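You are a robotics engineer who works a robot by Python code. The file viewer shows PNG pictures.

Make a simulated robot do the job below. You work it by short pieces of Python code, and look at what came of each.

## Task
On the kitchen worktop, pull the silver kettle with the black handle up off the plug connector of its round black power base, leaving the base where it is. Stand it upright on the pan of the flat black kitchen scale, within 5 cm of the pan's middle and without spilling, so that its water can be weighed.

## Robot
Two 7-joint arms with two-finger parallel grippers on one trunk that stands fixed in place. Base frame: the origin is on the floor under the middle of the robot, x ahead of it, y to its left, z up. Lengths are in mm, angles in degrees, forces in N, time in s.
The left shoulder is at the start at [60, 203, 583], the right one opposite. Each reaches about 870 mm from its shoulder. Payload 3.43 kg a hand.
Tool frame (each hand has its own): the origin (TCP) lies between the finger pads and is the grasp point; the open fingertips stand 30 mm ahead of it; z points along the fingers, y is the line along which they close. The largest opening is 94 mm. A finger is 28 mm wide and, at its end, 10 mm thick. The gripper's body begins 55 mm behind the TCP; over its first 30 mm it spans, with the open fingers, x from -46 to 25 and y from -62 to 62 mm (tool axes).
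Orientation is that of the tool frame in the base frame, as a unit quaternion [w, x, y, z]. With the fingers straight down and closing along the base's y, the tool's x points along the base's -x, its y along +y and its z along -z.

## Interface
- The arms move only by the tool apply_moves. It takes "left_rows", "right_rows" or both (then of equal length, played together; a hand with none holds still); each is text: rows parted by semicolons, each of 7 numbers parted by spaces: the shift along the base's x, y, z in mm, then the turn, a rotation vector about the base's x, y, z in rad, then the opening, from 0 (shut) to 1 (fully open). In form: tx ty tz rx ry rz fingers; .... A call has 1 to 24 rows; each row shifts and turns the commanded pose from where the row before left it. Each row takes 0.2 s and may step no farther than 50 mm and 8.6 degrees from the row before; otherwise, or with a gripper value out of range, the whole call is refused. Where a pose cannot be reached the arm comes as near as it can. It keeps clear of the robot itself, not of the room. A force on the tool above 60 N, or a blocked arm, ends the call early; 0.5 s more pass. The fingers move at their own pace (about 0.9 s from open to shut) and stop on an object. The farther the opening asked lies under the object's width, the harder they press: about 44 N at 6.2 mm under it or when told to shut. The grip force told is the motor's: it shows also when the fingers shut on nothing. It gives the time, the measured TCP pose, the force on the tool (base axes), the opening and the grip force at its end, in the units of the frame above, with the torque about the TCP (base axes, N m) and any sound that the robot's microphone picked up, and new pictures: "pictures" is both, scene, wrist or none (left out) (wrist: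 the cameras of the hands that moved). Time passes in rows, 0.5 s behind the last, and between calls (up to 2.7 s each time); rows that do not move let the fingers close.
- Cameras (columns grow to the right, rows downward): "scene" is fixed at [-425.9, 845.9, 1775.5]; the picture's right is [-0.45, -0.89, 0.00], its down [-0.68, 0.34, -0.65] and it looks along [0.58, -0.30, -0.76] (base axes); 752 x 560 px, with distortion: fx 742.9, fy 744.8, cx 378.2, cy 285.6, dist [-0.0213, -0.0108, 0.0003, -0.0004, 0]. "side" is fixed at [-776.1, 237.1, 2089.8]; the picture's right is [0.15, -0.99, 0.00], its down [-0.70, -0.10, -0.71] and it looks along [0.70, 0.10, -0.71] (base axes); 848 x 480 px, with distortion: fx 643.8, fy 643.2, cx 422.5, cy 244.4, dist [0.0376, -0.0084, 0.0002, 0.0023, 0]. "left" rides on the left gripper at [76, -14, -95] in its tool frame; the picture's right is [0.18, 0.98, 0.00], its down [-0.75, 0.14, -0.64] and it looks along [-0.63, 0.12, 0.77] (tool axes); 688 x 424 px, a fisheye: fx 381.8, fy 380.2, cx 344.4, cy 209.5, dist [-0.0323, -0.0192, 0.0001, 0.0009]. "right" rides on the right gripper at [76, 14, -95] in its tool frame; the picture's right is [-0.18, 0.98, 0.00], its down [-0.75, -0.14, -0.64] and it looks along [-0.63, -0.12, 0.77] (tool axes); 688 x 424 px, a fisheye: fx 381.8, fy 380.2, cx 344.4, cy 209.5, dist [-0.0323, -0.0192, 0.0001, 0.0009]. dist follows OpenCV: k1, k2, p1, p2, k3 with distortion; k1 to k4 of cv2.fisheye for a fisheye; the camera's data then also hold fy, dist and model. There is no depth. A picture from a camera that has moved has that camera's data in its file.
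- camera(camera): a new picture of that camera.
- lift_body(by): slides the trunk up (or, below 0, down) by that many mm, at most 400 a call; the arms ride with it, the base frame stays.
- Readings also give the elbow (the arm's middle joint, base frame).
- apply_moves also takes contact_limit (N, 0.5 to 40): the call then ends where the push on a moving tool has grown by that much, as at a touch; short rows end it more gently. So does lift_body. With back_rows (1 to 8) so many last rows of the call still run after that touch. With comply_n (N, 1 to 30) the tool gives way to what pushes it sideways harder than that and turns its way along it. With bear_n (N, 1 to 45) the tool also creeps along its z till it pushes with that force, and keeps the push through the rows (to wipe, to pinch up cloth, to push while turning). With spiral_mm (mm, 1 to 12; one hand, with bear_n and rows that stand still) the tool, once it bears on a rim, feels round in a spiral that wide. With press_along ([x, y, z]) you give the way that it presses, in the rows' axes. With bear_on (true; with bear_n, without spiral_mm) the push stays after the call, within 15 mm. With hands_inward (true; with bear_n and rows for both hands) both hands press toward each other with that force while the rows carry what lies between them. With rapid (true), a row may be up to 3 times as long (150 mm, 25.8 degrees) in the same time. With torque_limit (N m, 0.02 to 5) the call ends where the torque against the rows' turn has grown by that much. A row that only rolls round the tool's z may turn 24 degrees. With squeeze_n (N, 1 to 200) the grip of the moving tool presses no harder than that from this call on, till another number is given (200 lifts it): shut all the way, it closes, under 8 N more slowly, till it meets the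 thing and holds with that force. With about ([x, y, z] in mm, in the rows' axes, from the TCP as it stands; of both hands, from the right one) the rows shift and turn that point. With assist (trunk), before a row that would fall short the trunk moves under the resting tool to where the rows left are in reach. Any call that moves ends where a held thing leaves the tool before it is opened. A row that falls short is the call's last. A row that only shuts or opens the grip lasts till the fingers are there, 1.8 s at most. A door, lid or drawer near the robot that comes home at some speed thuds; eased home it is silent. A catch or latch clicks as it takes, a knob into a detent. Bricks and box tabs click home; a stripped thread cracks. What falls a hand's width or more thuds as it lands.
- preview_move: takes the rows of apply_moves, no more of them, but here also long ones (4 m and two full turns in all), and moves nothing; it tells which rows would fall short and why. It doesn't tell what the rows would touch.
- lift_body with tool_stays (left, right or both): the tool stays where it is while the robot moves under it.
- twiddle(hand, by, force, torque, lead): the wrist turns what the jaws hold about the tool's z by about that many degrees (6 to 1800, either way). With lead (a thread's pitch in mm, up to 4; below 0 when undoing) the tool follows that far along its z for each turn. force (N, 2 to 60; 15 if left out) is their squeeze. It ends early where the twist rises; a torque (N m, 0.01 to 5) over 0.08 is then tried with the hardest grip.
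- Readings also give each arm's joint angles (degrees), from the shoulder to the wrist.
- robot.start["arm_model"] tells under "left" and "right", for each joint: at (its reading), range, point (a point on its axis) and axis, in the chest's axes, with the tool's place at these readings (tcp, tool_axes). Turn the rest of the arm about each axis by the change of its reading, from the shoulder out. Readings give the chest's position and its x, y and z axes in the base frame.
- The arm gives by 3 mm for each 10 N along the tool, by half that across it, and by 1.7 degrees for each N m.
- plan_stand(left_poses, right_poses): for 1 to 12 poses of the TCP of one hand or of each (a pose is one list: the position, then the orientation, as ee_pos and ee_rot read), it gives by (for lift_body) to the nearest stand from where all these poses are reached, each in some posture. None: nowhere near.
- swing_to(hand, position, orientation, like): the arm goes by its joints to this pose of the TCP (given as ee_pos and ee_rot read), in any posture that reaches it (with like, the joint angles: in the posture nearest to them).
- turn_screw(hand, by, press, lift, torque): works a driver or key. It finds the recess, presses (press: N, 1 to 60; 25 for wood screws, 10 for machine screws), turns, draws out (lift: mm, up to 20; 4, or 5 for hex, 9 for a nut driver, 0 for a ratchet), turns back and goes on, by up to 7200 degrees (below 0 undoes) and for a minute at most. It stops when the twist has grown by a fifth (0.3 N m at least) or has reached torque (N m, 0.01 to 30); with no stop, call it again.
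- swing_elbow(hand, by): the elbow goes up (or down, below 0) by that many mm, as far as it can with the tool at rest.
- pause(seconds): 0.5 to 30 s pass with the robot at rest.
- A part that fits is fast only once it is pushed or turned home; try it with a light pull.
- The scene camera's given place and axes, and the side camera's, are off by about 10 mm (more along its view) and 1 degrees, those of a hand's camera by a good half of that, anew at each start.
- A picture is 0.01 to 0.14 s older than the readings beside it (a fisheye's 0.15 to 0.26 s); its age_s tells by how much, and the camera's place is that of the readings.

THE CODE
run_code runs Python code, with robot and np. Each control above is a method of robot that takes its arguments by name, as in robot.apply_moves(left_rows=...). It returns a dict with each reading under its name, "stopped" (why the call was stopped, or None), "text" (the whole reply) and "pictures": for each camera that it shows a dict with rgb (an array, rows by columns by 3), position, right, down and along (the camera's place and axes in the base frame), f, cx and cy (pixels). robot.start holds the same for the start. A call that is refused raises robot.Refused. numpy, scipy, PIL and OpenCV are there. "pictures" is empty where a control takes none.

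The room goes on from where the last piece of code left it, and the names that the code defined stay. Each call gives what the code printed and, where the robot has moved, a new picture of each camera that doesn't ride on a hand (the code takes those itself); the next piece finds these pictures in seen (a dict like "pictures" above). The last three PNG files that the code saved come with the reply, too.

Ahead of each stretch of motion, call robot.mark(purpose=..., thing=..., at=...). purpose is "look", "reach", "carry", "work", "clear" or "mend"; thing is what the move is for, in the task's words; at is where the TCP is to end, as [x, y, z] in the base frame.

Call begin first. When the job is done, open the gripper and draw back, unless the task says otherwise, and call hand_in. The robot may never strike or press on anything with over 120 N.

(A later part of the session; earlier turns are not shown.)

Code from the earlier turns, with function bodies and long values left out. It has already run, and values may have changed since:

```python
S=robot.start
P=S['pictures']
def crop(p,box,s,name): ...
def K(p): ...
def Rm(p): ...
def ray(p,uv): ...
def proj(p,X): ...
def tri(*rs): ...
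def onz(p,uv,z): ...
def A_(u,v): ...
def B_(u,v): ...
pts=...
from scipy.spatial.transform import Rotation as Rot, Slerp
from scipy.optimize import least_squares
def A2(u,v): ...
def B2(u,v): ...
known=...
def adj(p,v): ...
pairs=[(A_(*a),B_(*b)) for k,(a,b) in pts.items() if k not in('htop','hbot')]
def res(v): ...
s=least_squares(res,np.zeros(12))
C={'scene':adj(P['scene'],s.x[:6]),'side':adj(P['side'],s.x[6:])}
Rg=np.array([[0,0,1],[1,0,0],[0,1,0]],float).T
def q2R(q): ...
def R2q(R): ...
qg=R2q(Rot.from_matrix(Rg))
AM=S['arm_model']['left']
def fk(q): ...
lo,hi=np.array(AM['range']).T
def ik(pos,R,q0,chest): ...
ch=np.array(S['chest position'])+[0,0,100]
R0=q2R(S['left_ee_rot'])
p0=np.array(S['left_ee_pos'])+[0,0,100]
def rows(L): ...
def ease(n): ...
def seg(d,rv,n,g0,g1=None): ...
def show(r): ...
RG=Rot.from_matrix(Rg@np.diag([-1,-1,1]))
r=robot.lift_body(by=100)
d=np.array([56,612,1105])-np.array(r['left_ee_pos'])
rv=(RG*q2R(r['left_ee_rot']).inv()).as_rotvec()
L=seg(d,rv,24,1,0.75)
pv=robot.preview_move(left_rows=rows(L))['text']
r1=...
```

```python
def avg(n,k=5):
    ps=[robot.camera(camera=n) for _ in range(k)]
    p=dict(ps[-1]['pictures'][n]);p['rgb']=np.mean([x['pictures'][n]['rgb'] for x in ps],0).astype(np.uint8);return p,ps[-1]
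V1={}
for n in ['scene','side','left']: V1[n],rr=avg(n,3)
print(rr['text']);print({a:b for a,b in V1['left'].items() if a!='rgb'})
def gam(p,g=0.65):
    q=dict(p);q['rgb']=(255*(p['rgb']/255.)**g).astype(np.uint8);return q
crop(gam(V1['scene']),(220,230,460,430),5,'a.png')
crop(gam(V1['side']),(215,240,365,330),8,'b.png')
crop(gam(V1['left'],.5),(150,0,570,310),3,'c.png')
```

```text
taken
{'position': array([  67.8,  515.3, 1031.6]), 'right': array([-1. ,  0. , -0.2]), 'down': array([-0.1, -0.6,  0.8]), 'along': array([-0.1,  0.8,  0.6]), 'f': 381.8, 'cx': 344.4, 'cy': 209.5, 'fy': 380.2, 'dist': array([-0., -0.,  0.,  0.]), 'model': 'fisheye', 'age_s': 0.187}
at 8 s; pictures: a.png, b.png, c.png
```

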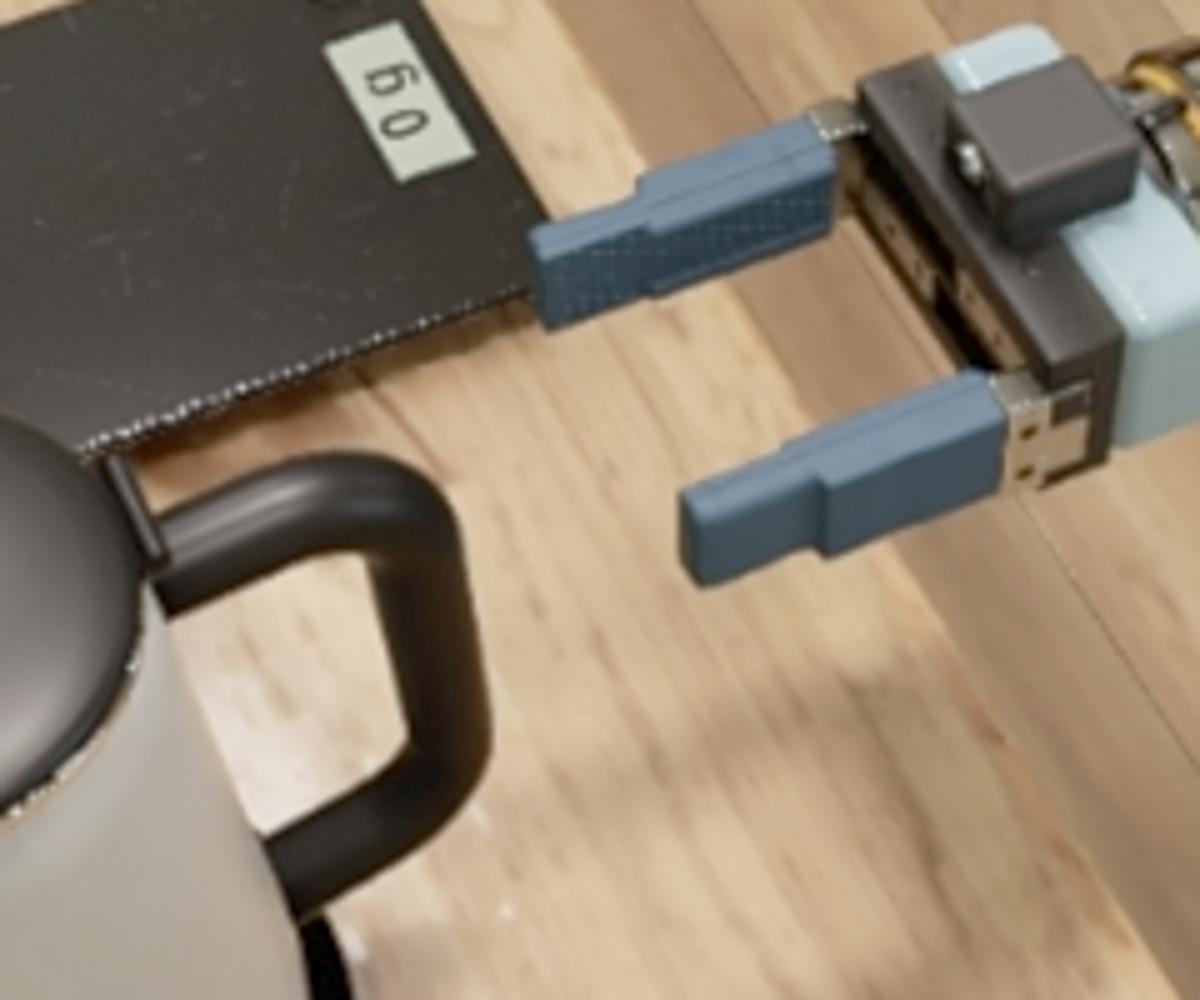

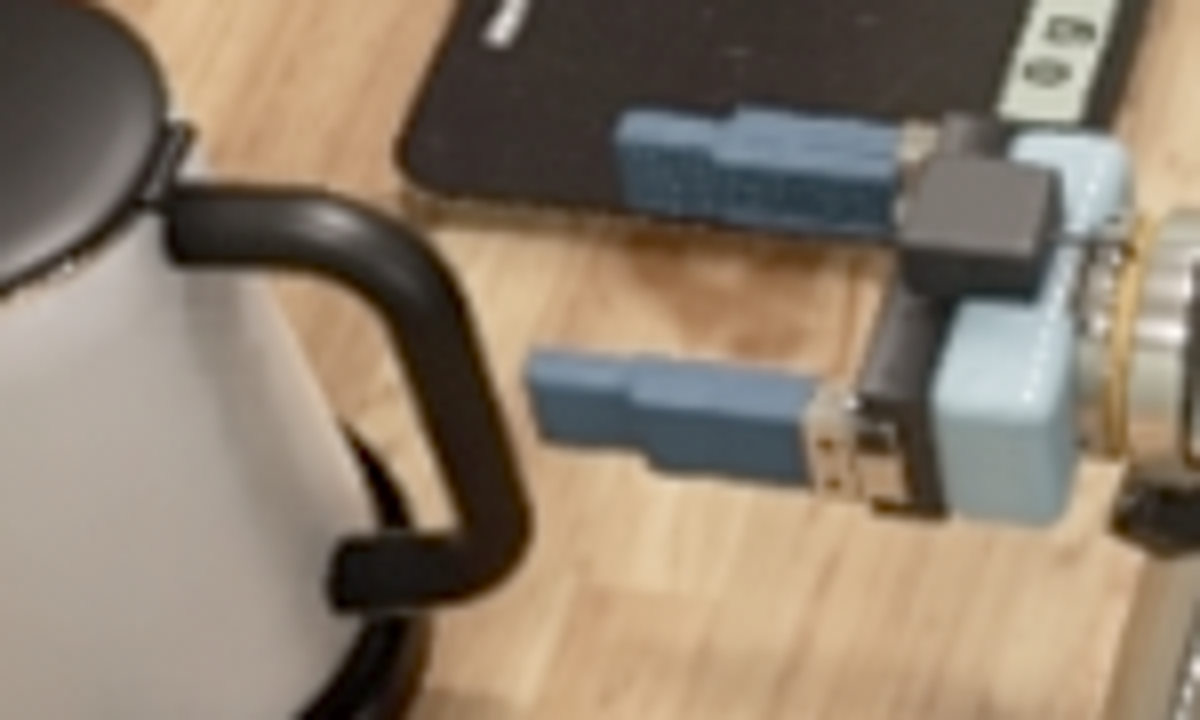

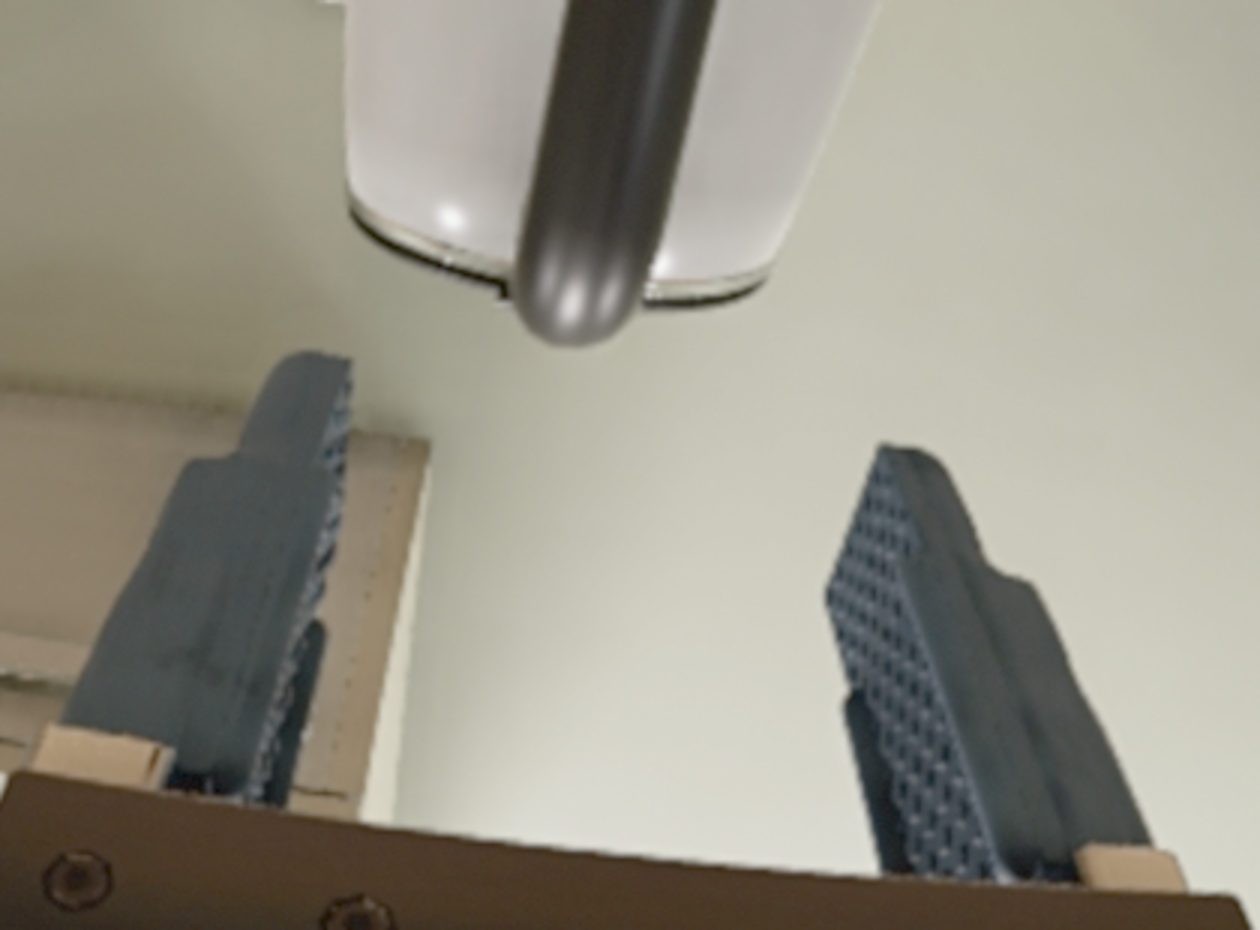

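```python
def cv_(x0,y0,s): return lambda u,v:np.array((x0+(u+.5)/s-.5,y0+(v+.5)/s-.5))
a3,b3,c3=cv_(220,230,5),cv_(215,240,8),cv_(150,0,3)
T1=np.array(r1['left_ee_pos']);R1=q2R(r1['left_ee_rot']);h=70.1/2
# (tool x sign, tool y) -> pixel
fing={'scene':[(-1,-h,a3(540,260)),(1,-h,a3(549,331)),(-1,h,a3(680,493)),(-1,h+9,a3(696,518)),(1,h+9,a3(702,589))],
'side':[(-1,-h,b3(614,142)),(1,-h,b3(626,206)),(-1,-h-9,b3(623,112)),(-1,h,b3(532,350)),(-1,h+9,b3(525,380)),(1,h+9,b3(540,445))],
'left':[(1,-h,c3(351,359)),(1,h,c3(881,444)),(-1,h,c3(826,600)),(1,-47,np.array((237.5,115))),(1,47,np.array((469,152.5))),(-1,47,np.array((448.5,201)))]}
sil={'scene':[a3(*p) for p in [(175,510),(250,473),(345,451),(410,467),(455,520),(475,630),(492,730),(470,802),(400,858),(320,908),(185,609),(260,572),(340,549),(378,600),(398,690),(385,778),(290,828)]],
'side':[b3(*p) for p in [(200,185),(300,190),(380,210),(440,260),(480,360),(520,470),(528,550),(480,597),(380,610),(200,264),(290,267),(370,305),(415,390),(450,490),(400,537)]],
'left':[c3(*p) for p in [(566,5),(547,110),(525,210),(514,280),(530,328),(572,347),(620,332),(645,285),(672,190),(695,95),(716,5)]]}
rim={'left':[c3(*p) for p in [(349,200),(380,228),(440,260),(495,279),(660,297),(720,294),(765,277)]],
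'scene':[A_(*p) for p in [(230,634),(290,641),(360,626),(420,592),(462,545),(478,495),(420,380),(360,358),(300,354),(230,375)]],
'side':[B_(*p) for p in [(160,370),(200,392),(260,400),(320,388),(380,358),(415,320),(425,250),(395,208)]]}
body={'left':[c3(*p) for p in [(345,20),(346,100),(348,170),(877,10),(830,125),(780,245)]],
'scene':[A_(*p) for p in [(165,700),(178,780),(515,555),(545,620),(570,690)]],
'side':[B_(*p) for p in [(155,430),(175,520),(190,590),(500,390),(540,470)]]}
def cline(m):
    cx,cy,yaw,zt,zb,ro,rb,r1_,r2_=m[:9]
    t=np.linspace(0,np.pi/2,12)
    pl=np.vstack([[[50,zt]],np.c_[ro-r1_+r1_*np.sin(t),zt-r1_+r1_*np.cos(t)],np.c_[rb-r2_+r2_*np.cos(t),zb+r2_-r2_*np.sin(t)],[[60,zb]]])
    s=np.r_[0,np.cumsum(np.linalg.norm(np.diff(pl,axis=0),axis=1))];u=np.linspace(0,s[-1],400)
    rr=np.interp(u,s,pl[:,0]);z=np.interp(u,s,pl[:,1]);y=np.radians(yaw)
    return np.c_[cx+rr*np.sin(y),cy-rr*np.cos(y),z]
names=['scene','side','left']
def cams(v): return {n:adj(V1[n],v[6*i:6*i+6]) for i,n in enumerate(names)}
def res2(v):
    c=cams(v);w,tz=v[18:20];m=v[20:];r=[];cl=cline(m)
    for n in known:
        for X,uv in known[n]: r+=list((proj(c[n],X)[0]-uv)/2.0)
    for n in fing:
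        for sx,y,uv in fing[n]: r+=list((proj(c[n],T1+R1.apply([sx*w,y,tz]))[0]-uv)/(1 if n=='left' else .5))
    for u,w_ in pairs:
        o1,d1=ray(c['scene'],u);o2,d2=ray(c['side'],w_);nn=np.cross(d1,d2);r.append((o2-o1)@nn/np.linalg.norm(nn)/2)
    for n in names:
        sg=.5 if n=='left' else 1
        for uv in sil[n]:
            o,d=ray(c[n],uv);r.append((np.linalg.norm(np.cross(cl-o,d),axis=1).min()-m[9])/sg)
        for uv in rim[n]:
            o,d=ray(c[n],uv);X=o+d*(m[10]-o[2])/d[2]
            if n=='left':
                t=np.linspace(0,2*np.pi,1500);ci=np.c_[m[0]+m[11]*np.cos(t),m[1]+m[11]*np.sin(t),0*t+m[10]]
                r.append(np.linalg.norm(np.cross(ci-o,d),axis=1).min())
            else: r.append((np.hypot(*(X[:2]-m[:2]))-m[11])/1.5)
        for uv in body[n]:
            o,d=ray(c[n],uv);X=o+np.linspace(100,1700,3000)[:,None]*d
            r.append((np.hypot(X[:,0]-m[0],X[:,1]-m[1])-(m[12]+m[13]*(m[10]-X[:,2])/100)).min())
    r+=list(v[:18]/np.array([.6,.6,.6,7,7,7]*2+[.4,.4,.4,4,4,4]));r.append((tz-30)/.7);return np.array(r)
v0=np.r_[s.x,np.zeros(6),11,30,58,812,0,1115,985,122,122,25,20,10,1128,62,60,10]
s2=least_squares(res2,v0,loss='soft_l1',diff_step=1e-5,x_scale='jac');v=s2.x
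print(s2.cost,len(s2.fun));print(v[:18],v[18:20]);print(dict(zip('cx cy yaw zt zb ro rb r1 r2 rt zrim rrim rbody slope'.split(),v[20:].round(1))))
C=cams(v)
for k,(a,b) in pts.items():
    X,e=tri(ray(C['scene'],A_(*a)),ray(C['side'],B_(*b)));print(k,X,np.array(e))
print(s2.fun)
```

```text
41.664565259232845 164
[ -0.5   1.    0.4  10.1  -2.5 -14.9   0.    0.4   0.1   6.7   1.9  -5.3
  -0.2   0.2   0.2   4.6  -3.5  -4.1] [13.1 30.2]
{'cx': np.float64(59.1), 'cy': np.float64(810.2), 'yaw': np.float64(-0.1), 'zt': np.float64(1108.3), 'zb': np.float64(968.0), 'ro': np.float64(120.5), 'rb': np.float64(126.3), 'r1': np.float64(22.8), 'r2': np.float64(36.2), 'rt': np.float64(10.6), 'zrim': np.float64(1126.4), 'rrim': np.float64(59.5), 'rbody': np.float64(58.2), 'slope': np.float64(12.2)}
knob [  59.9  822.1 1152.7] [1.2 1.2]
spout [  59.4  889.4 1122.4] [1.7 1.7]
switch [-36.4 754.4 950.3] [0.7 0.7]
T [373.3 594.2 932.6] [0. 0.]
d1 [345.7 607.  934.3] [0.4 0.4]
d2 [346.7 582.4 933.7] [0.6 0.6]
d3 [291.1 580.8 927.1] [0.5 0.5]
d4 [289.  606.1 929. ] [0.4 0.4]
logo [316.5 769.2 931.5] [0.1 0.1]
hinge_a [  74.4  748.9 1127.2] [0.9 0.9]
hinge_b [  46.7  748.2 1126.5] [1.5 1.5]
g1 [  -0.7  834.  1070.7] [0.4 0.4]
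g2 [  -6.   812.2 1072.4] [0.5 0.5]
g3 [-19.3 812.8 965.6] [0.1 0.1]
g4 [-11.1 838.7 959.5] [0.8 0.8]
htop [  53.2  691.4 1102.9] [2.5 2.5]
hbot [ 58.1 686.5 987.6] [2. 2.]
[-0.4 -0.3 -0.2  0.  -0.3  0.2 -0.1 -0.8  0.1 -0.6 -0.3 -0.7  2.2  1.1
  0.1  2.1 -0.5 -2.1  0.3  0.1 -2.   0.2  0.2  0.5  0.9  1.7  0.5  1.7
  0.1 -0.5 -0.9 -1.2 -0.5 -0.3  0.2 -0.1 -0.2 -0.1 -0.9 -1.7 -0.9  0.6
  0.5  0.4  0.3  0.8  1.2 -1.7 -0.7  0.   0.4  0.6 -0.5 -0.4 -0.1 -0.9
  1.5 -0.4  0.5  0.1 -0.8 -1.5  0.4 -0.6 -1.3  0.1 -0.6 -0.9  0.2 -1.8
  0.2  1.  -0.7  0.5 -0.4  0.1 -1.7 -0.6 -0.6 -0.1  0.1  0.5  0.9  0.4
 -0.   0.1  1.1  1.  -0.6  0.2 -0.5  0.3 -1.7 -1.4  0.2 -0.1 -0.7 -0.7
 -0.4  0.3 -0.4 -0.7  0.3 -1.5  0.3 -2.3 -1.9 -0.2 -0.8 -0.5  0.2  0.2
  0.5 -0.1 -1.2 -0.3  0.8  0.3  0.1  0.8  0.7  1.1  0.7  0.2  0.9  0.4
  0.1  1.   0.2  0.6  0.5  0.1  0.9  0.9  0.2  0.8  0.1  0.1  0.3  0.1
 -0.  -0.3 -0.6 -0.2  0.1 -0.9  1.7  0.7  1.4 -0.4 -2.1  0.   0.6  0.1
  1.   0.3 -0.8 -0.4  0.6  0.4  1.2 -0.9 -1.   0.3]
at 8 s; pictures: none, as the robot has not moved
```

```python
G=np.array([59,711.5,1103])
robot.mark(purpose='reach',thing="the kettle's black handle",at=list(G))
L=seg(G-T1,[0,0,0],9,0.75,0.45)
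r2=robot.apply_moves(left_rows=rows(L),pictures='both');show(r2)
V2={n:robot.camera(camera=n)['pictures'][n] for n in names}
crop(gam(V2['scene']),(180,260,420,460),5,'a.png')
crop(gam(V2['side']),(195,230,345,330),8,'b.png')
crop(gam(V2['left'],.5),(0,0,688,424),2,'c.png')
```

```text
stopped None
clock 9.9
left_ee_pos [60.5, 711.7, 1102.1]
left_ee_rot [-0.5, 0.501, -0.5, -0.5]
left_wrist_force [0.4, -0.6, 0.0]
left_torque [-0.02, -0.01, -0.04]
left_opening 42.9
left_gripper_force 0.0
left_joint angles [-11.3, -43.8, -22.9, 90.0, -114.9, 62.9, 54.9]
left_elbow [-147.0, 349.9, 916.2]
chest position [0.2, 0.2, 681.2]
at 10 s; pictures: scene, side, a.png, b.png, c.png
```

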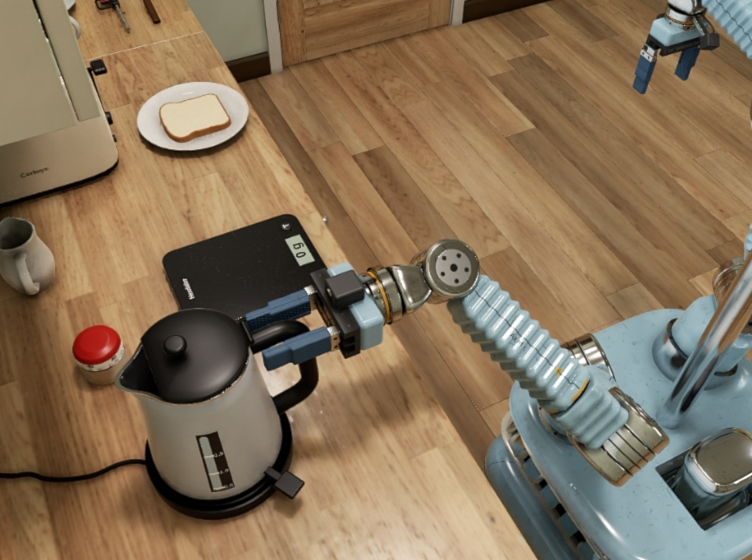

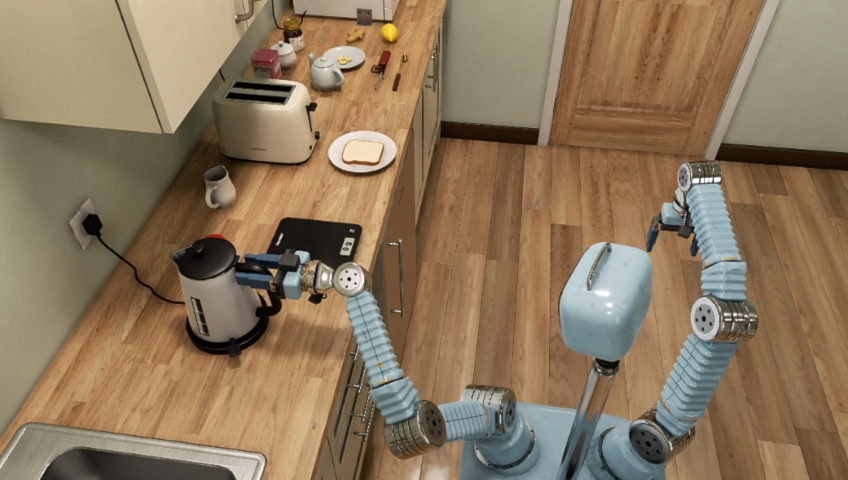

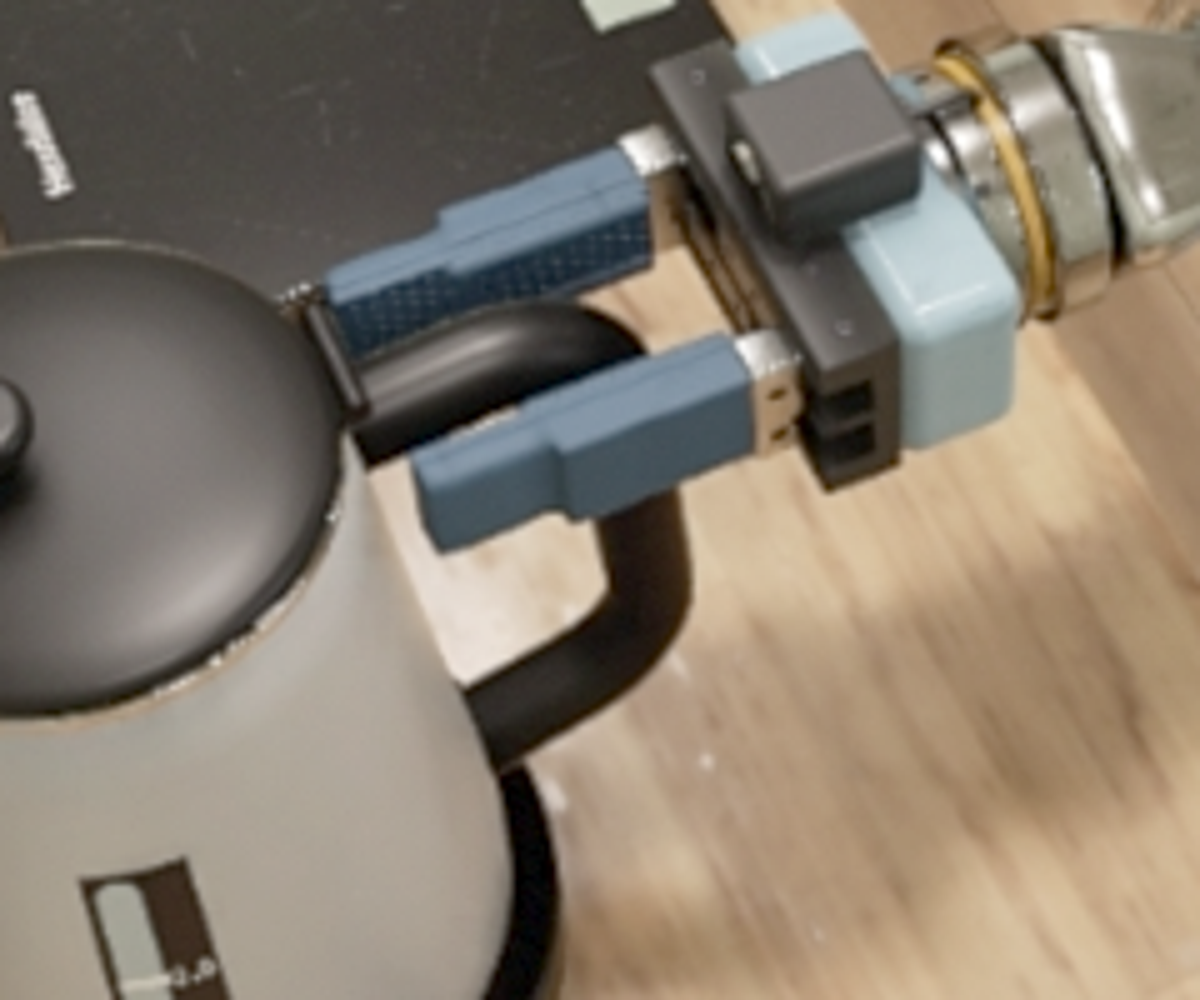

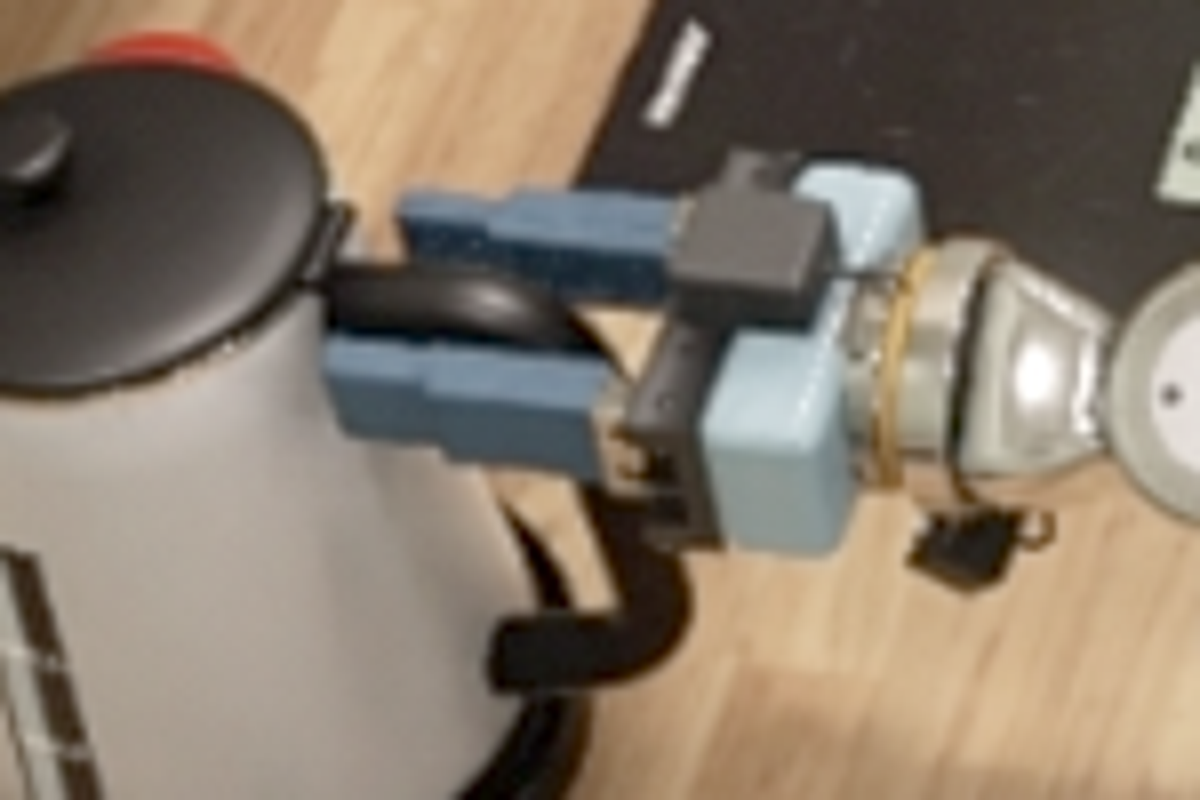

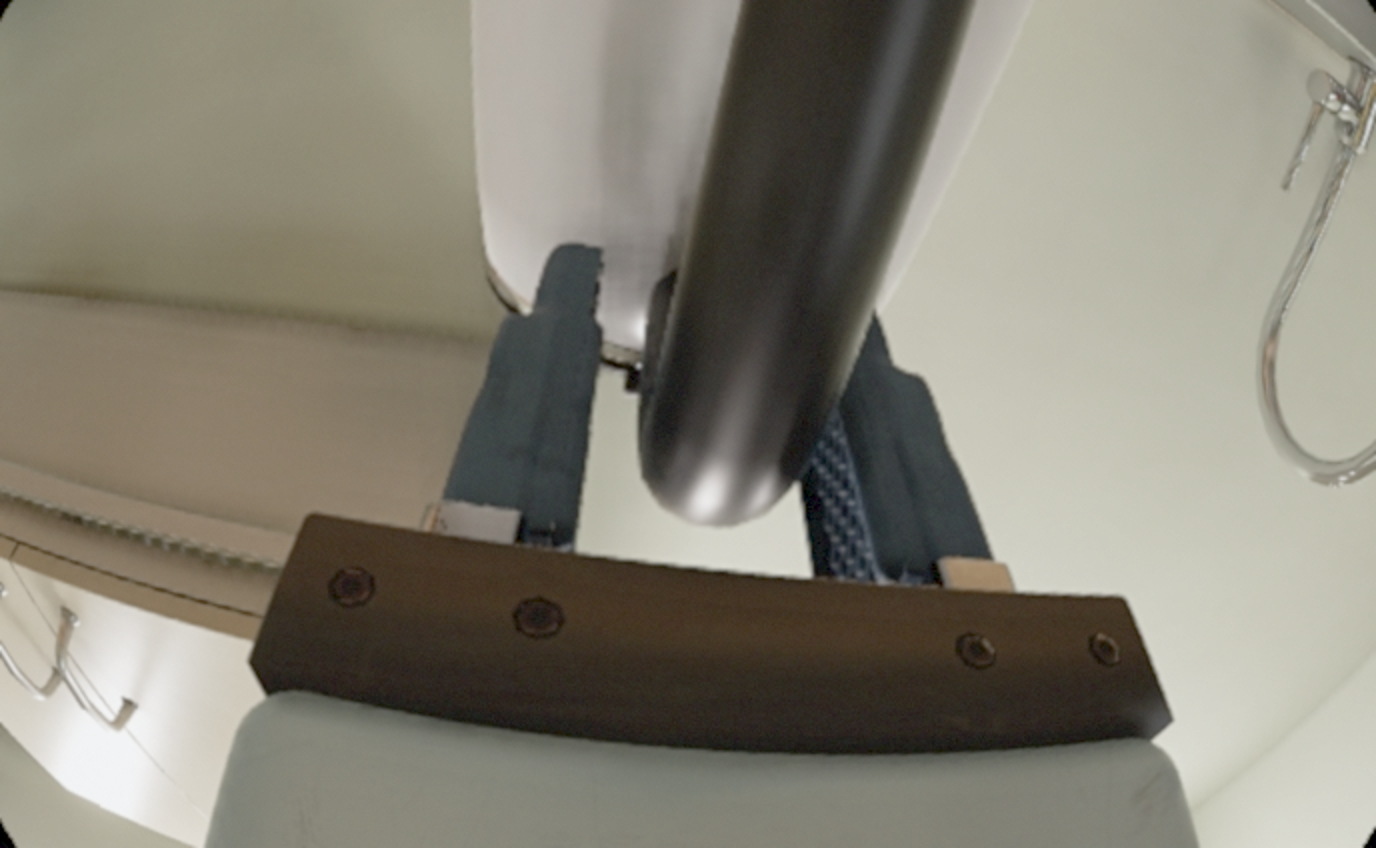

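```python
c4=cv_(0,0,2)
W2=adj(V2['left'],v[12:18]);cl=cline(v[20:])
print([round(np.linalg.norm(np.cross(cl-ray(W2,c4(*p))[0],ray(W2,c4(*p))[1]),axis=1).min(),1) for p in [(741,5),(705,160),(650,310),(639,410),(650,485),(720,526),(795,487),(860,345),(915,190),(975,5)]])
print('hinge end',tri(ray(W2,c4(628,378)),ray(C['left'],c3(500,289)),ray(C['scene'],a3(113,455)),ray(C['side'],b3(181,128))))
# scale outline
for z in (925,931):
  print(z)
  print([onz(C['scene'],A_(*p),z)[:2] for p in [(240,183),(575,73),(620,88),(724,258),(712,291),(450,385),(270,355),(220,222)]])
  print([onz(C['side'],B_(*p),z)[:2] for p in [(690,87),(1035,120),(1058,150),(1005,335),(975,357),(600,320),(574,290),(655,105)]])
for z in (900,910,920):
  for n,f,pp in (('scene',A_,[(172,840),(220,925),(300,975),(390,990),(480,968),(550,915)]),('side',B_,[(190,680),(240,740),(320,770),(380,772),(480,742),(550,695),(590,630)])):
    Q=np.array([onz(C[n],f(*p),z)[:2] for p in pp]);print(z,n,least_squares(lambda c:np.hypot(*(Q-c[:2]).T)-c[2],[59,810,90]).x)
```

```text
[np.float64(14.3), np.float64(14.4), np.float64(13.5), np.float64(14.2), np.float64(12.2), np.float64(7.7), np.float64(7.7), np.float64(8.1), np.float64(7.5), np.float64(7.1)]
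hinge end (array([  73.7,  749.3, 1127.4]), [np.float64(2.022793280046996), np.float64(1.7424140009523765), np.float64(1.7952093249120917), np.float64(0.6664968206874606)])
925
[array([407.1, 771.1]), array([407.1, 588.6]), array([386.3, 571.4]), array([254.3, 570.7]), array([237.5, 584.7]), array([238.6, 719.2]), array([292.9, 790. ]), array([385.7, 787.6])]
[array([404.9, 775. ]), array([406.9, 589.7]), array([386.6, 573. ]), array([255.8, 570.9]), array([239.5, 582.1]), array([236.6, 769.6]), array([254.3, 788.6]), array([388.9, 789.1])]
931
[array([401.2, 771.6]), array([401.1, 590.4]), array([380.5, 573.4]), array([249.5, 572.6]), array([232.8, 586.6]), array([233.9, 720.1]), array([287.8, 790.4]), array([379.9, 788. ])]
[array([398.8, 772.2]), array([400.8, 587.9]), array([380.6, 571.3]), array([250.5, 569.2]), array([234.3, 580.3]), array([231.4, 766.9]), array([249. , 785.8]), array([382.9, 786.2])]
900 scene [ 71.5 805.1  95.7]
900 side [ 72.6 817.6  93.6]
910 scene [ 65.9 805.5  94.5]
910 side [ 65.5 812.7  92.9]
920 scene [ 60.2 806.   93.4]
920 side [ 58.4 807.8  92.1]
at 10 s; pictures: none, as the robot has not moved
```

```python
sil2=[c4(*p) for p in [(741,5),(705,160),(650,310),(639,410),(650,485),(720,526),(795,487),(860,345),(915,190),(975,5)]]
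body2=[c4(*p) for p in [(471,10),(475,130),(482,230),(1030,5),(955,160),(890,295)]]
def res3(u):
    v=u[:-3];m=v[20:];cl=cline(m);W=adj(V2['left'],v[12:18]+np.r_[0,0,0,u[-3:]]);r=list(res2(v))
    for uv in sil2:
        o,d=ray(W,uv);r.append((np.linalg.norm(np.cross(cl-o,d),axis=1).min()-m[9])/.4)
    for uv in body2:
        o,d=ray(W,uv);X=o+np.linspace(50,400,1000)[:,None]*d
        r.append((np.hypot(X[:,0]-m[0],X[:,1]-m[1])-(m[12]+m[13]*(m[10]-X[:,2])/100)).min())
    return np.r_[r,u[-3:]/1.0]
s3=least_squares(res3,np.r_[v,.1,.1,.1],loss='soft_l1',diff_step=1e-5,x_scale='jac');u=s3.x
print(s3.cost,u[:18],u[18:20],u[-3:]);print(dict(zip('cx cy yaw zt zb ro rb r1 r2 rt zrim rrim rbody slope'.split(),u[20:].round(1))));print(s3.fun[-19:])
print(V2['left']['position']-r2['left_ee_pos'],V1['left']['position']-T1)
```

```text
50.02932837775269 [ -0.5   1.    0.4   9.4  -2.6 -13.4   0.    0.4   0.1   6.6   1.9  -4.9
  -0.6   0.4  -0.1   3.8  -4.2  -3.4] [13.1 30.2] [-2.6 -0.5  2. ]
{'cx': np.float64(59.8), 'cy': np.float64(810.7), 'yaw': np.float64(-0.4), 'zt': np.float64(1108.1), 'zb': np.float64(967.2), 'ro': np.float64(121.6), 'rb': np.float64(126.5), 'r1': np.float64(25.5), 'r2': np.float64(36.9), 'rt': np.float64(10.8), 'zrim': np.float64(1125.6), 'rrim': np.float64(59.6), 'rbody': np.float64(58.1), 'slope': np.float64(12.3)}
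[ 0.3  0.8 -0.3  1.5 -0.2 -0.6  1.   1.1  0.3 -0.2 -0.4 -0.1  0.  -0.6
 -1.  -0.2 -2.6 -0.5  2. ]
[ 14.9 -95.4 -74.6] [ 13.4 -95.5 -76.1]
at 10 s; pictures: none, as the robot has not moved
```

```python
C=cams(u)
robot.mark(purpose='reach',thing="the kettle's black handle",at=[60,712,1102])
r3=robot.apply_moves(left_rows='-0.7 0.7 -1 0 0 0 0.3;0 0 0 0 0 0 0;0 0 0 0 0 0 0;0 0 0 0 0 0 0',pictures='both');show(r3)
V3={n:robot.camera(camera=n)['pictures'][n] for n in names}
crop(gam(V3['scene']),(100,240,420,540),3,'a.png')
crop(gam(V3['left'],.5),(0,0,688,424),2,'c.png')
```

```text
stopped None
clock 11.0
left_ee_pos [60.6, 712.1, 1100.5]
left_ee_rot [-0.499, 0.501, -0.499, -0.5]
left_wrist_force [-0.3, -0.1, 1.3]
left_torque [0.02, -0.02, -0.02]
left_opening 28.3
left_gripper_force 44.0
left_joint angles [-11.3, -43.8, -23.1, 89.9, -114.9, 62.8, 54.9]
left_elbow [-147.0, 349.9, 916.2]
chest position [0.2, 0.1, 681.2]
at 11 s; pictures: scene, side, a.png, c.png
```

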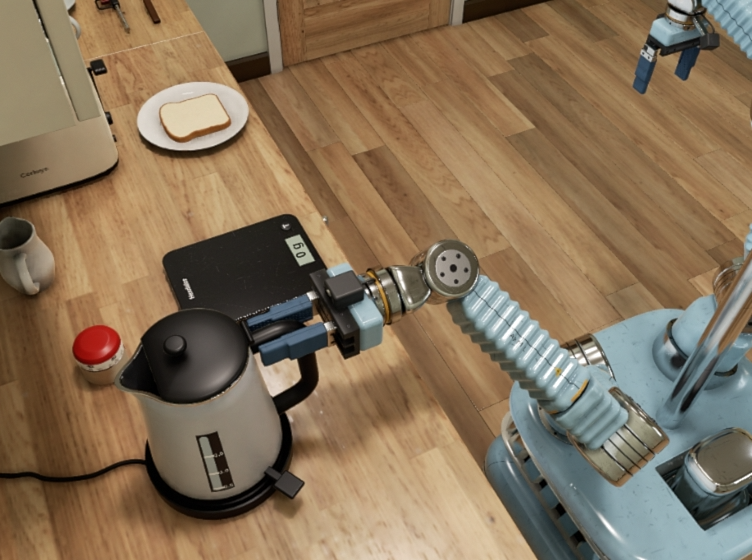

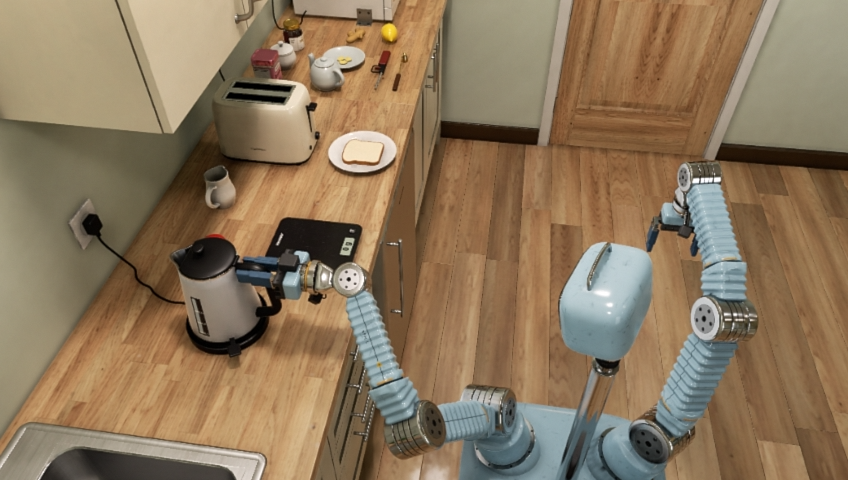

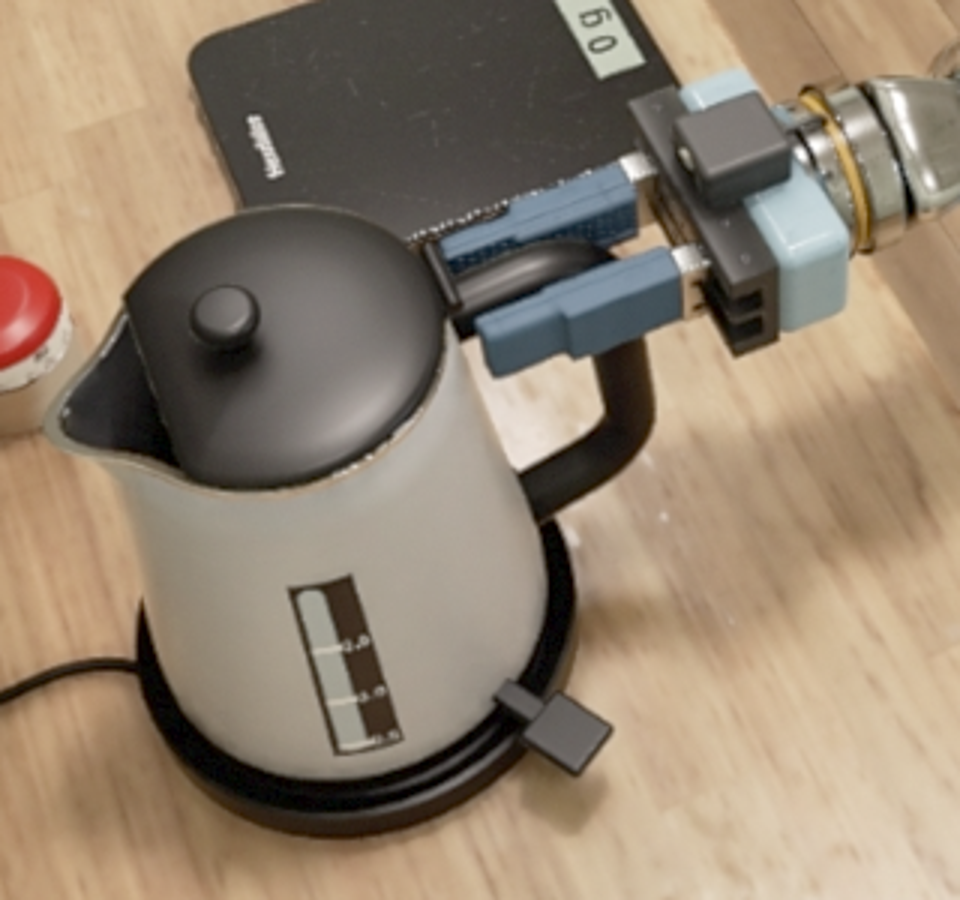

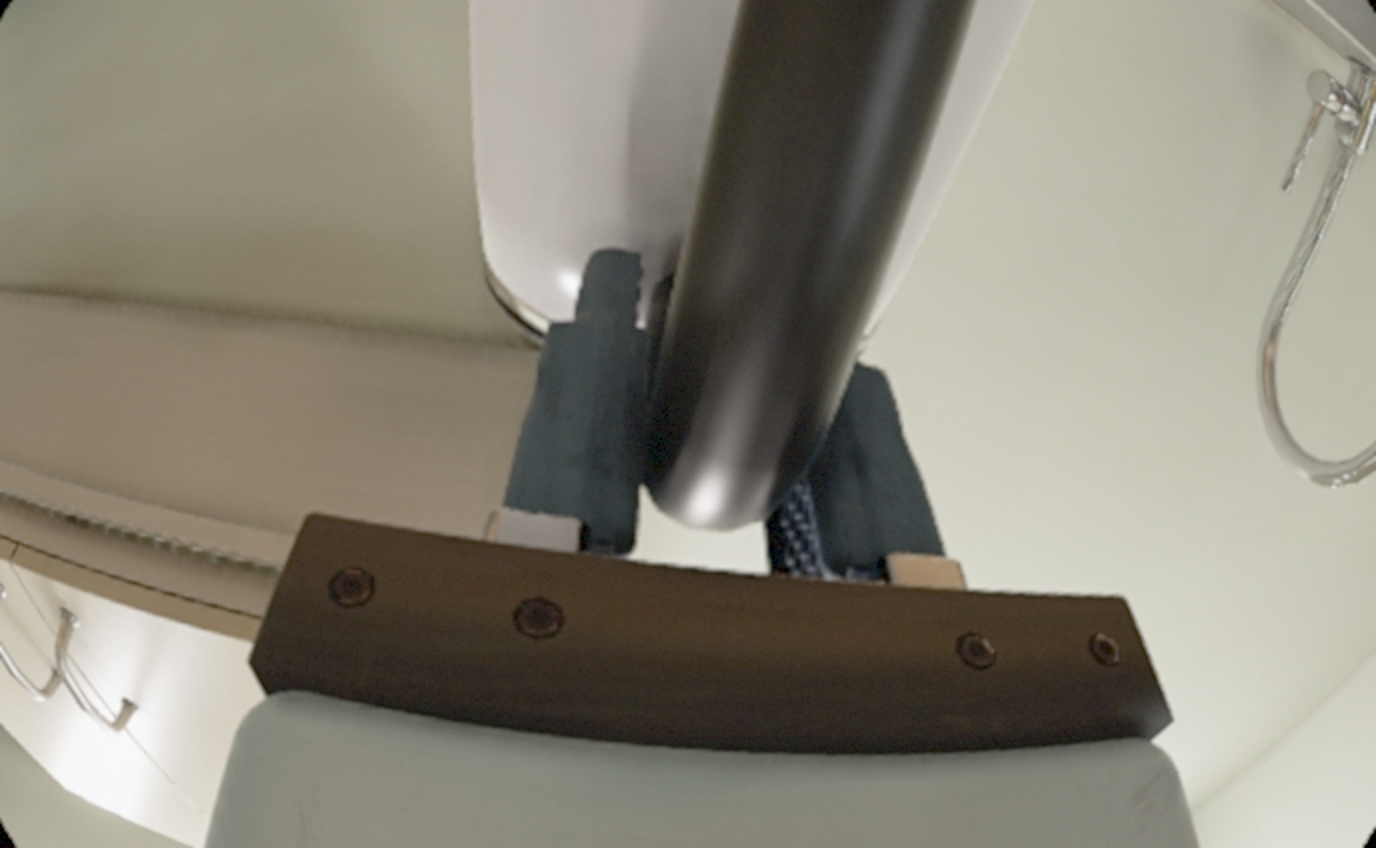

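```python
r3=robot.pause(seconds=0.5);show(r3)
V3={n:robot.camera(camera=n)['pictures'][n] for n in names}
crop(gam(V3['left'],.5),(0,0,688,424),2,'c.png')
```

```text
stopped None
clock 11.5
left_ee_pos [60.5, 712.1, 1100.5]
left_ee_rot [0.5, -0.5, 0.5, 0.499]
left_wrist_force [0.8, 0.1, 2.8]
left_torque [-0.01, -0.01, -0.01]
left_opening 28.3
left_gripper_force 43.7
left_joint angles [-11.3, -43.8, -23.1, 89.9, -114.9, 62.8, 54.9]
left_elbow [-147.0, 349.9, 916.2]
chest position [0.2, 0.1, 681.2]
at 12 s; pictures: scene, side, c.png
```

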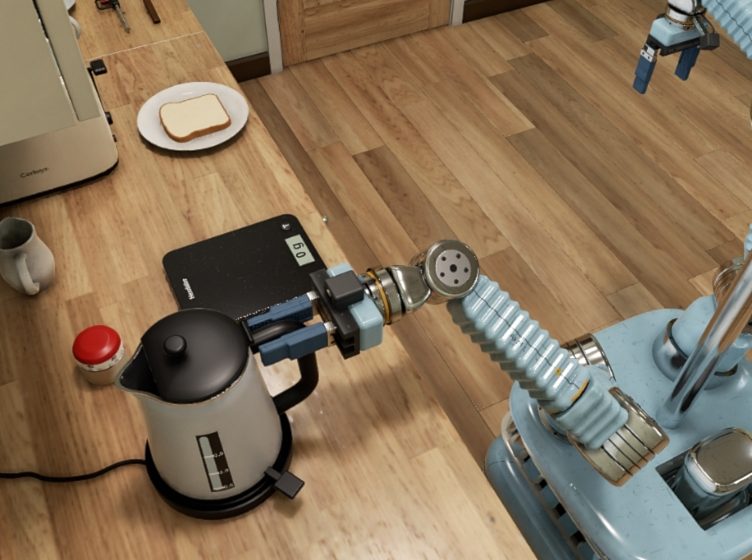

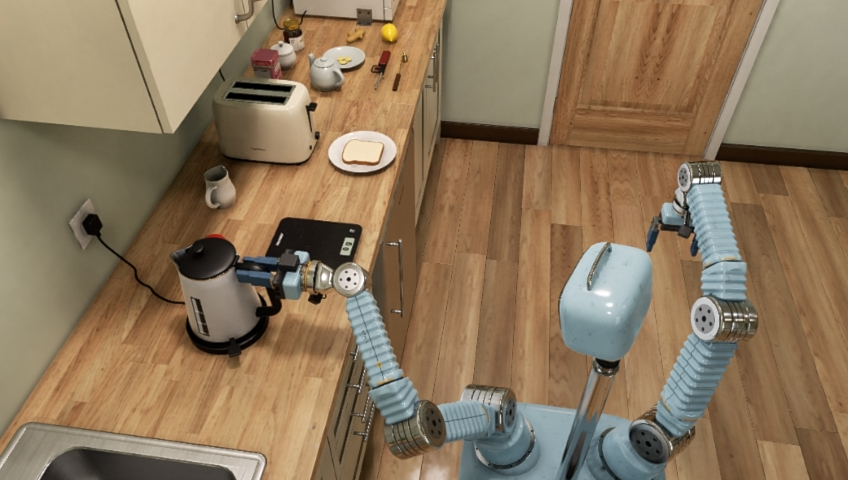

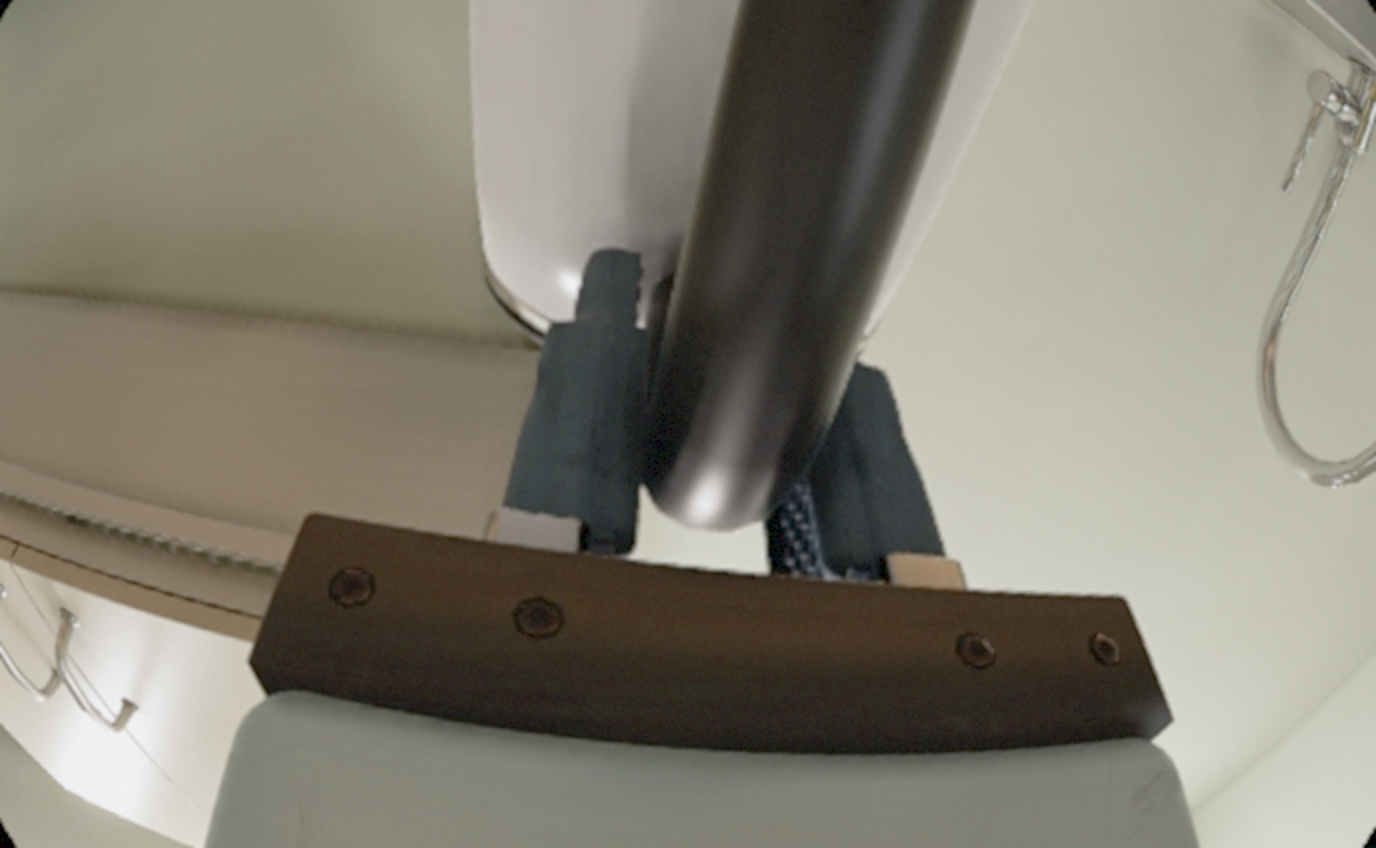

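```python
robot.mark(purpose='work',thing="the silver kettle, up off the plug connector of its power base",at=[60,712,1150])
L=seg([0,0,14],[0,0,0],6,0)
r4=robot.apply_moves(left_rows=rows(L),pictures='both');print(r4['text'])
V4={n:robot.camera(camera=n)['pictures'][n] for n in names}
crop(gam(V4['scene']),(100,240,420,540),3,'a.png')
crop(gam(V4['side']),(150,200,380,380),5,'b.png')
crop(gam(V4['left'],.5),(0,0,688,424),2,'c.png')
```

```text
clock: 13.6
left_ee_pos: [59.2, 712.7, 1113.9]
left_ee_rot: [0.5, -0.499, 0.501, 0.5]
left_wrist_force: [-0.2, 1.0, -8.1]
left_torque: [0.09, 0.05, 0.03]
left_opening: 28.3
left_gripper_force: 44.0
left_joint angles: [-11.2, -42.5, -22.2, 86.9, -113.5, 62.7, 52.7]
left_elbow: [-138.3, 348.3, 925.5]
right_ee_pos: [424.4, -202.1, 957.3]
right_ee_rot: [0.001, 0.0, 1.0, -0.001]
right_wrist_force: [0.1, 0.4, 0.4]
right_torque: [0.01, 0.01, -0.02]
right_opening: 94.1
right_gripper_force: 0.1
right_joint angles: [-46.2, 12.8, -29.6, 62.2, -13.9, 112.0, 12.2]
right_elbow: [145.9, -252.6, 1012.9]
left joints allow a turn about the tool's z of: [230.0, -160.0]
trunk travel left (down, up): [-238.0, 12.0]
chest position: [1.3, 1.1, 681.5]
chest axes: [[1.0, 0.0, -0.0007], [0.0, 1.0, -0.0017], [0.0007, 0.0017, 1.0]]
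at 14 s; pictures: scene, side, a.png, b.png, c.png
```

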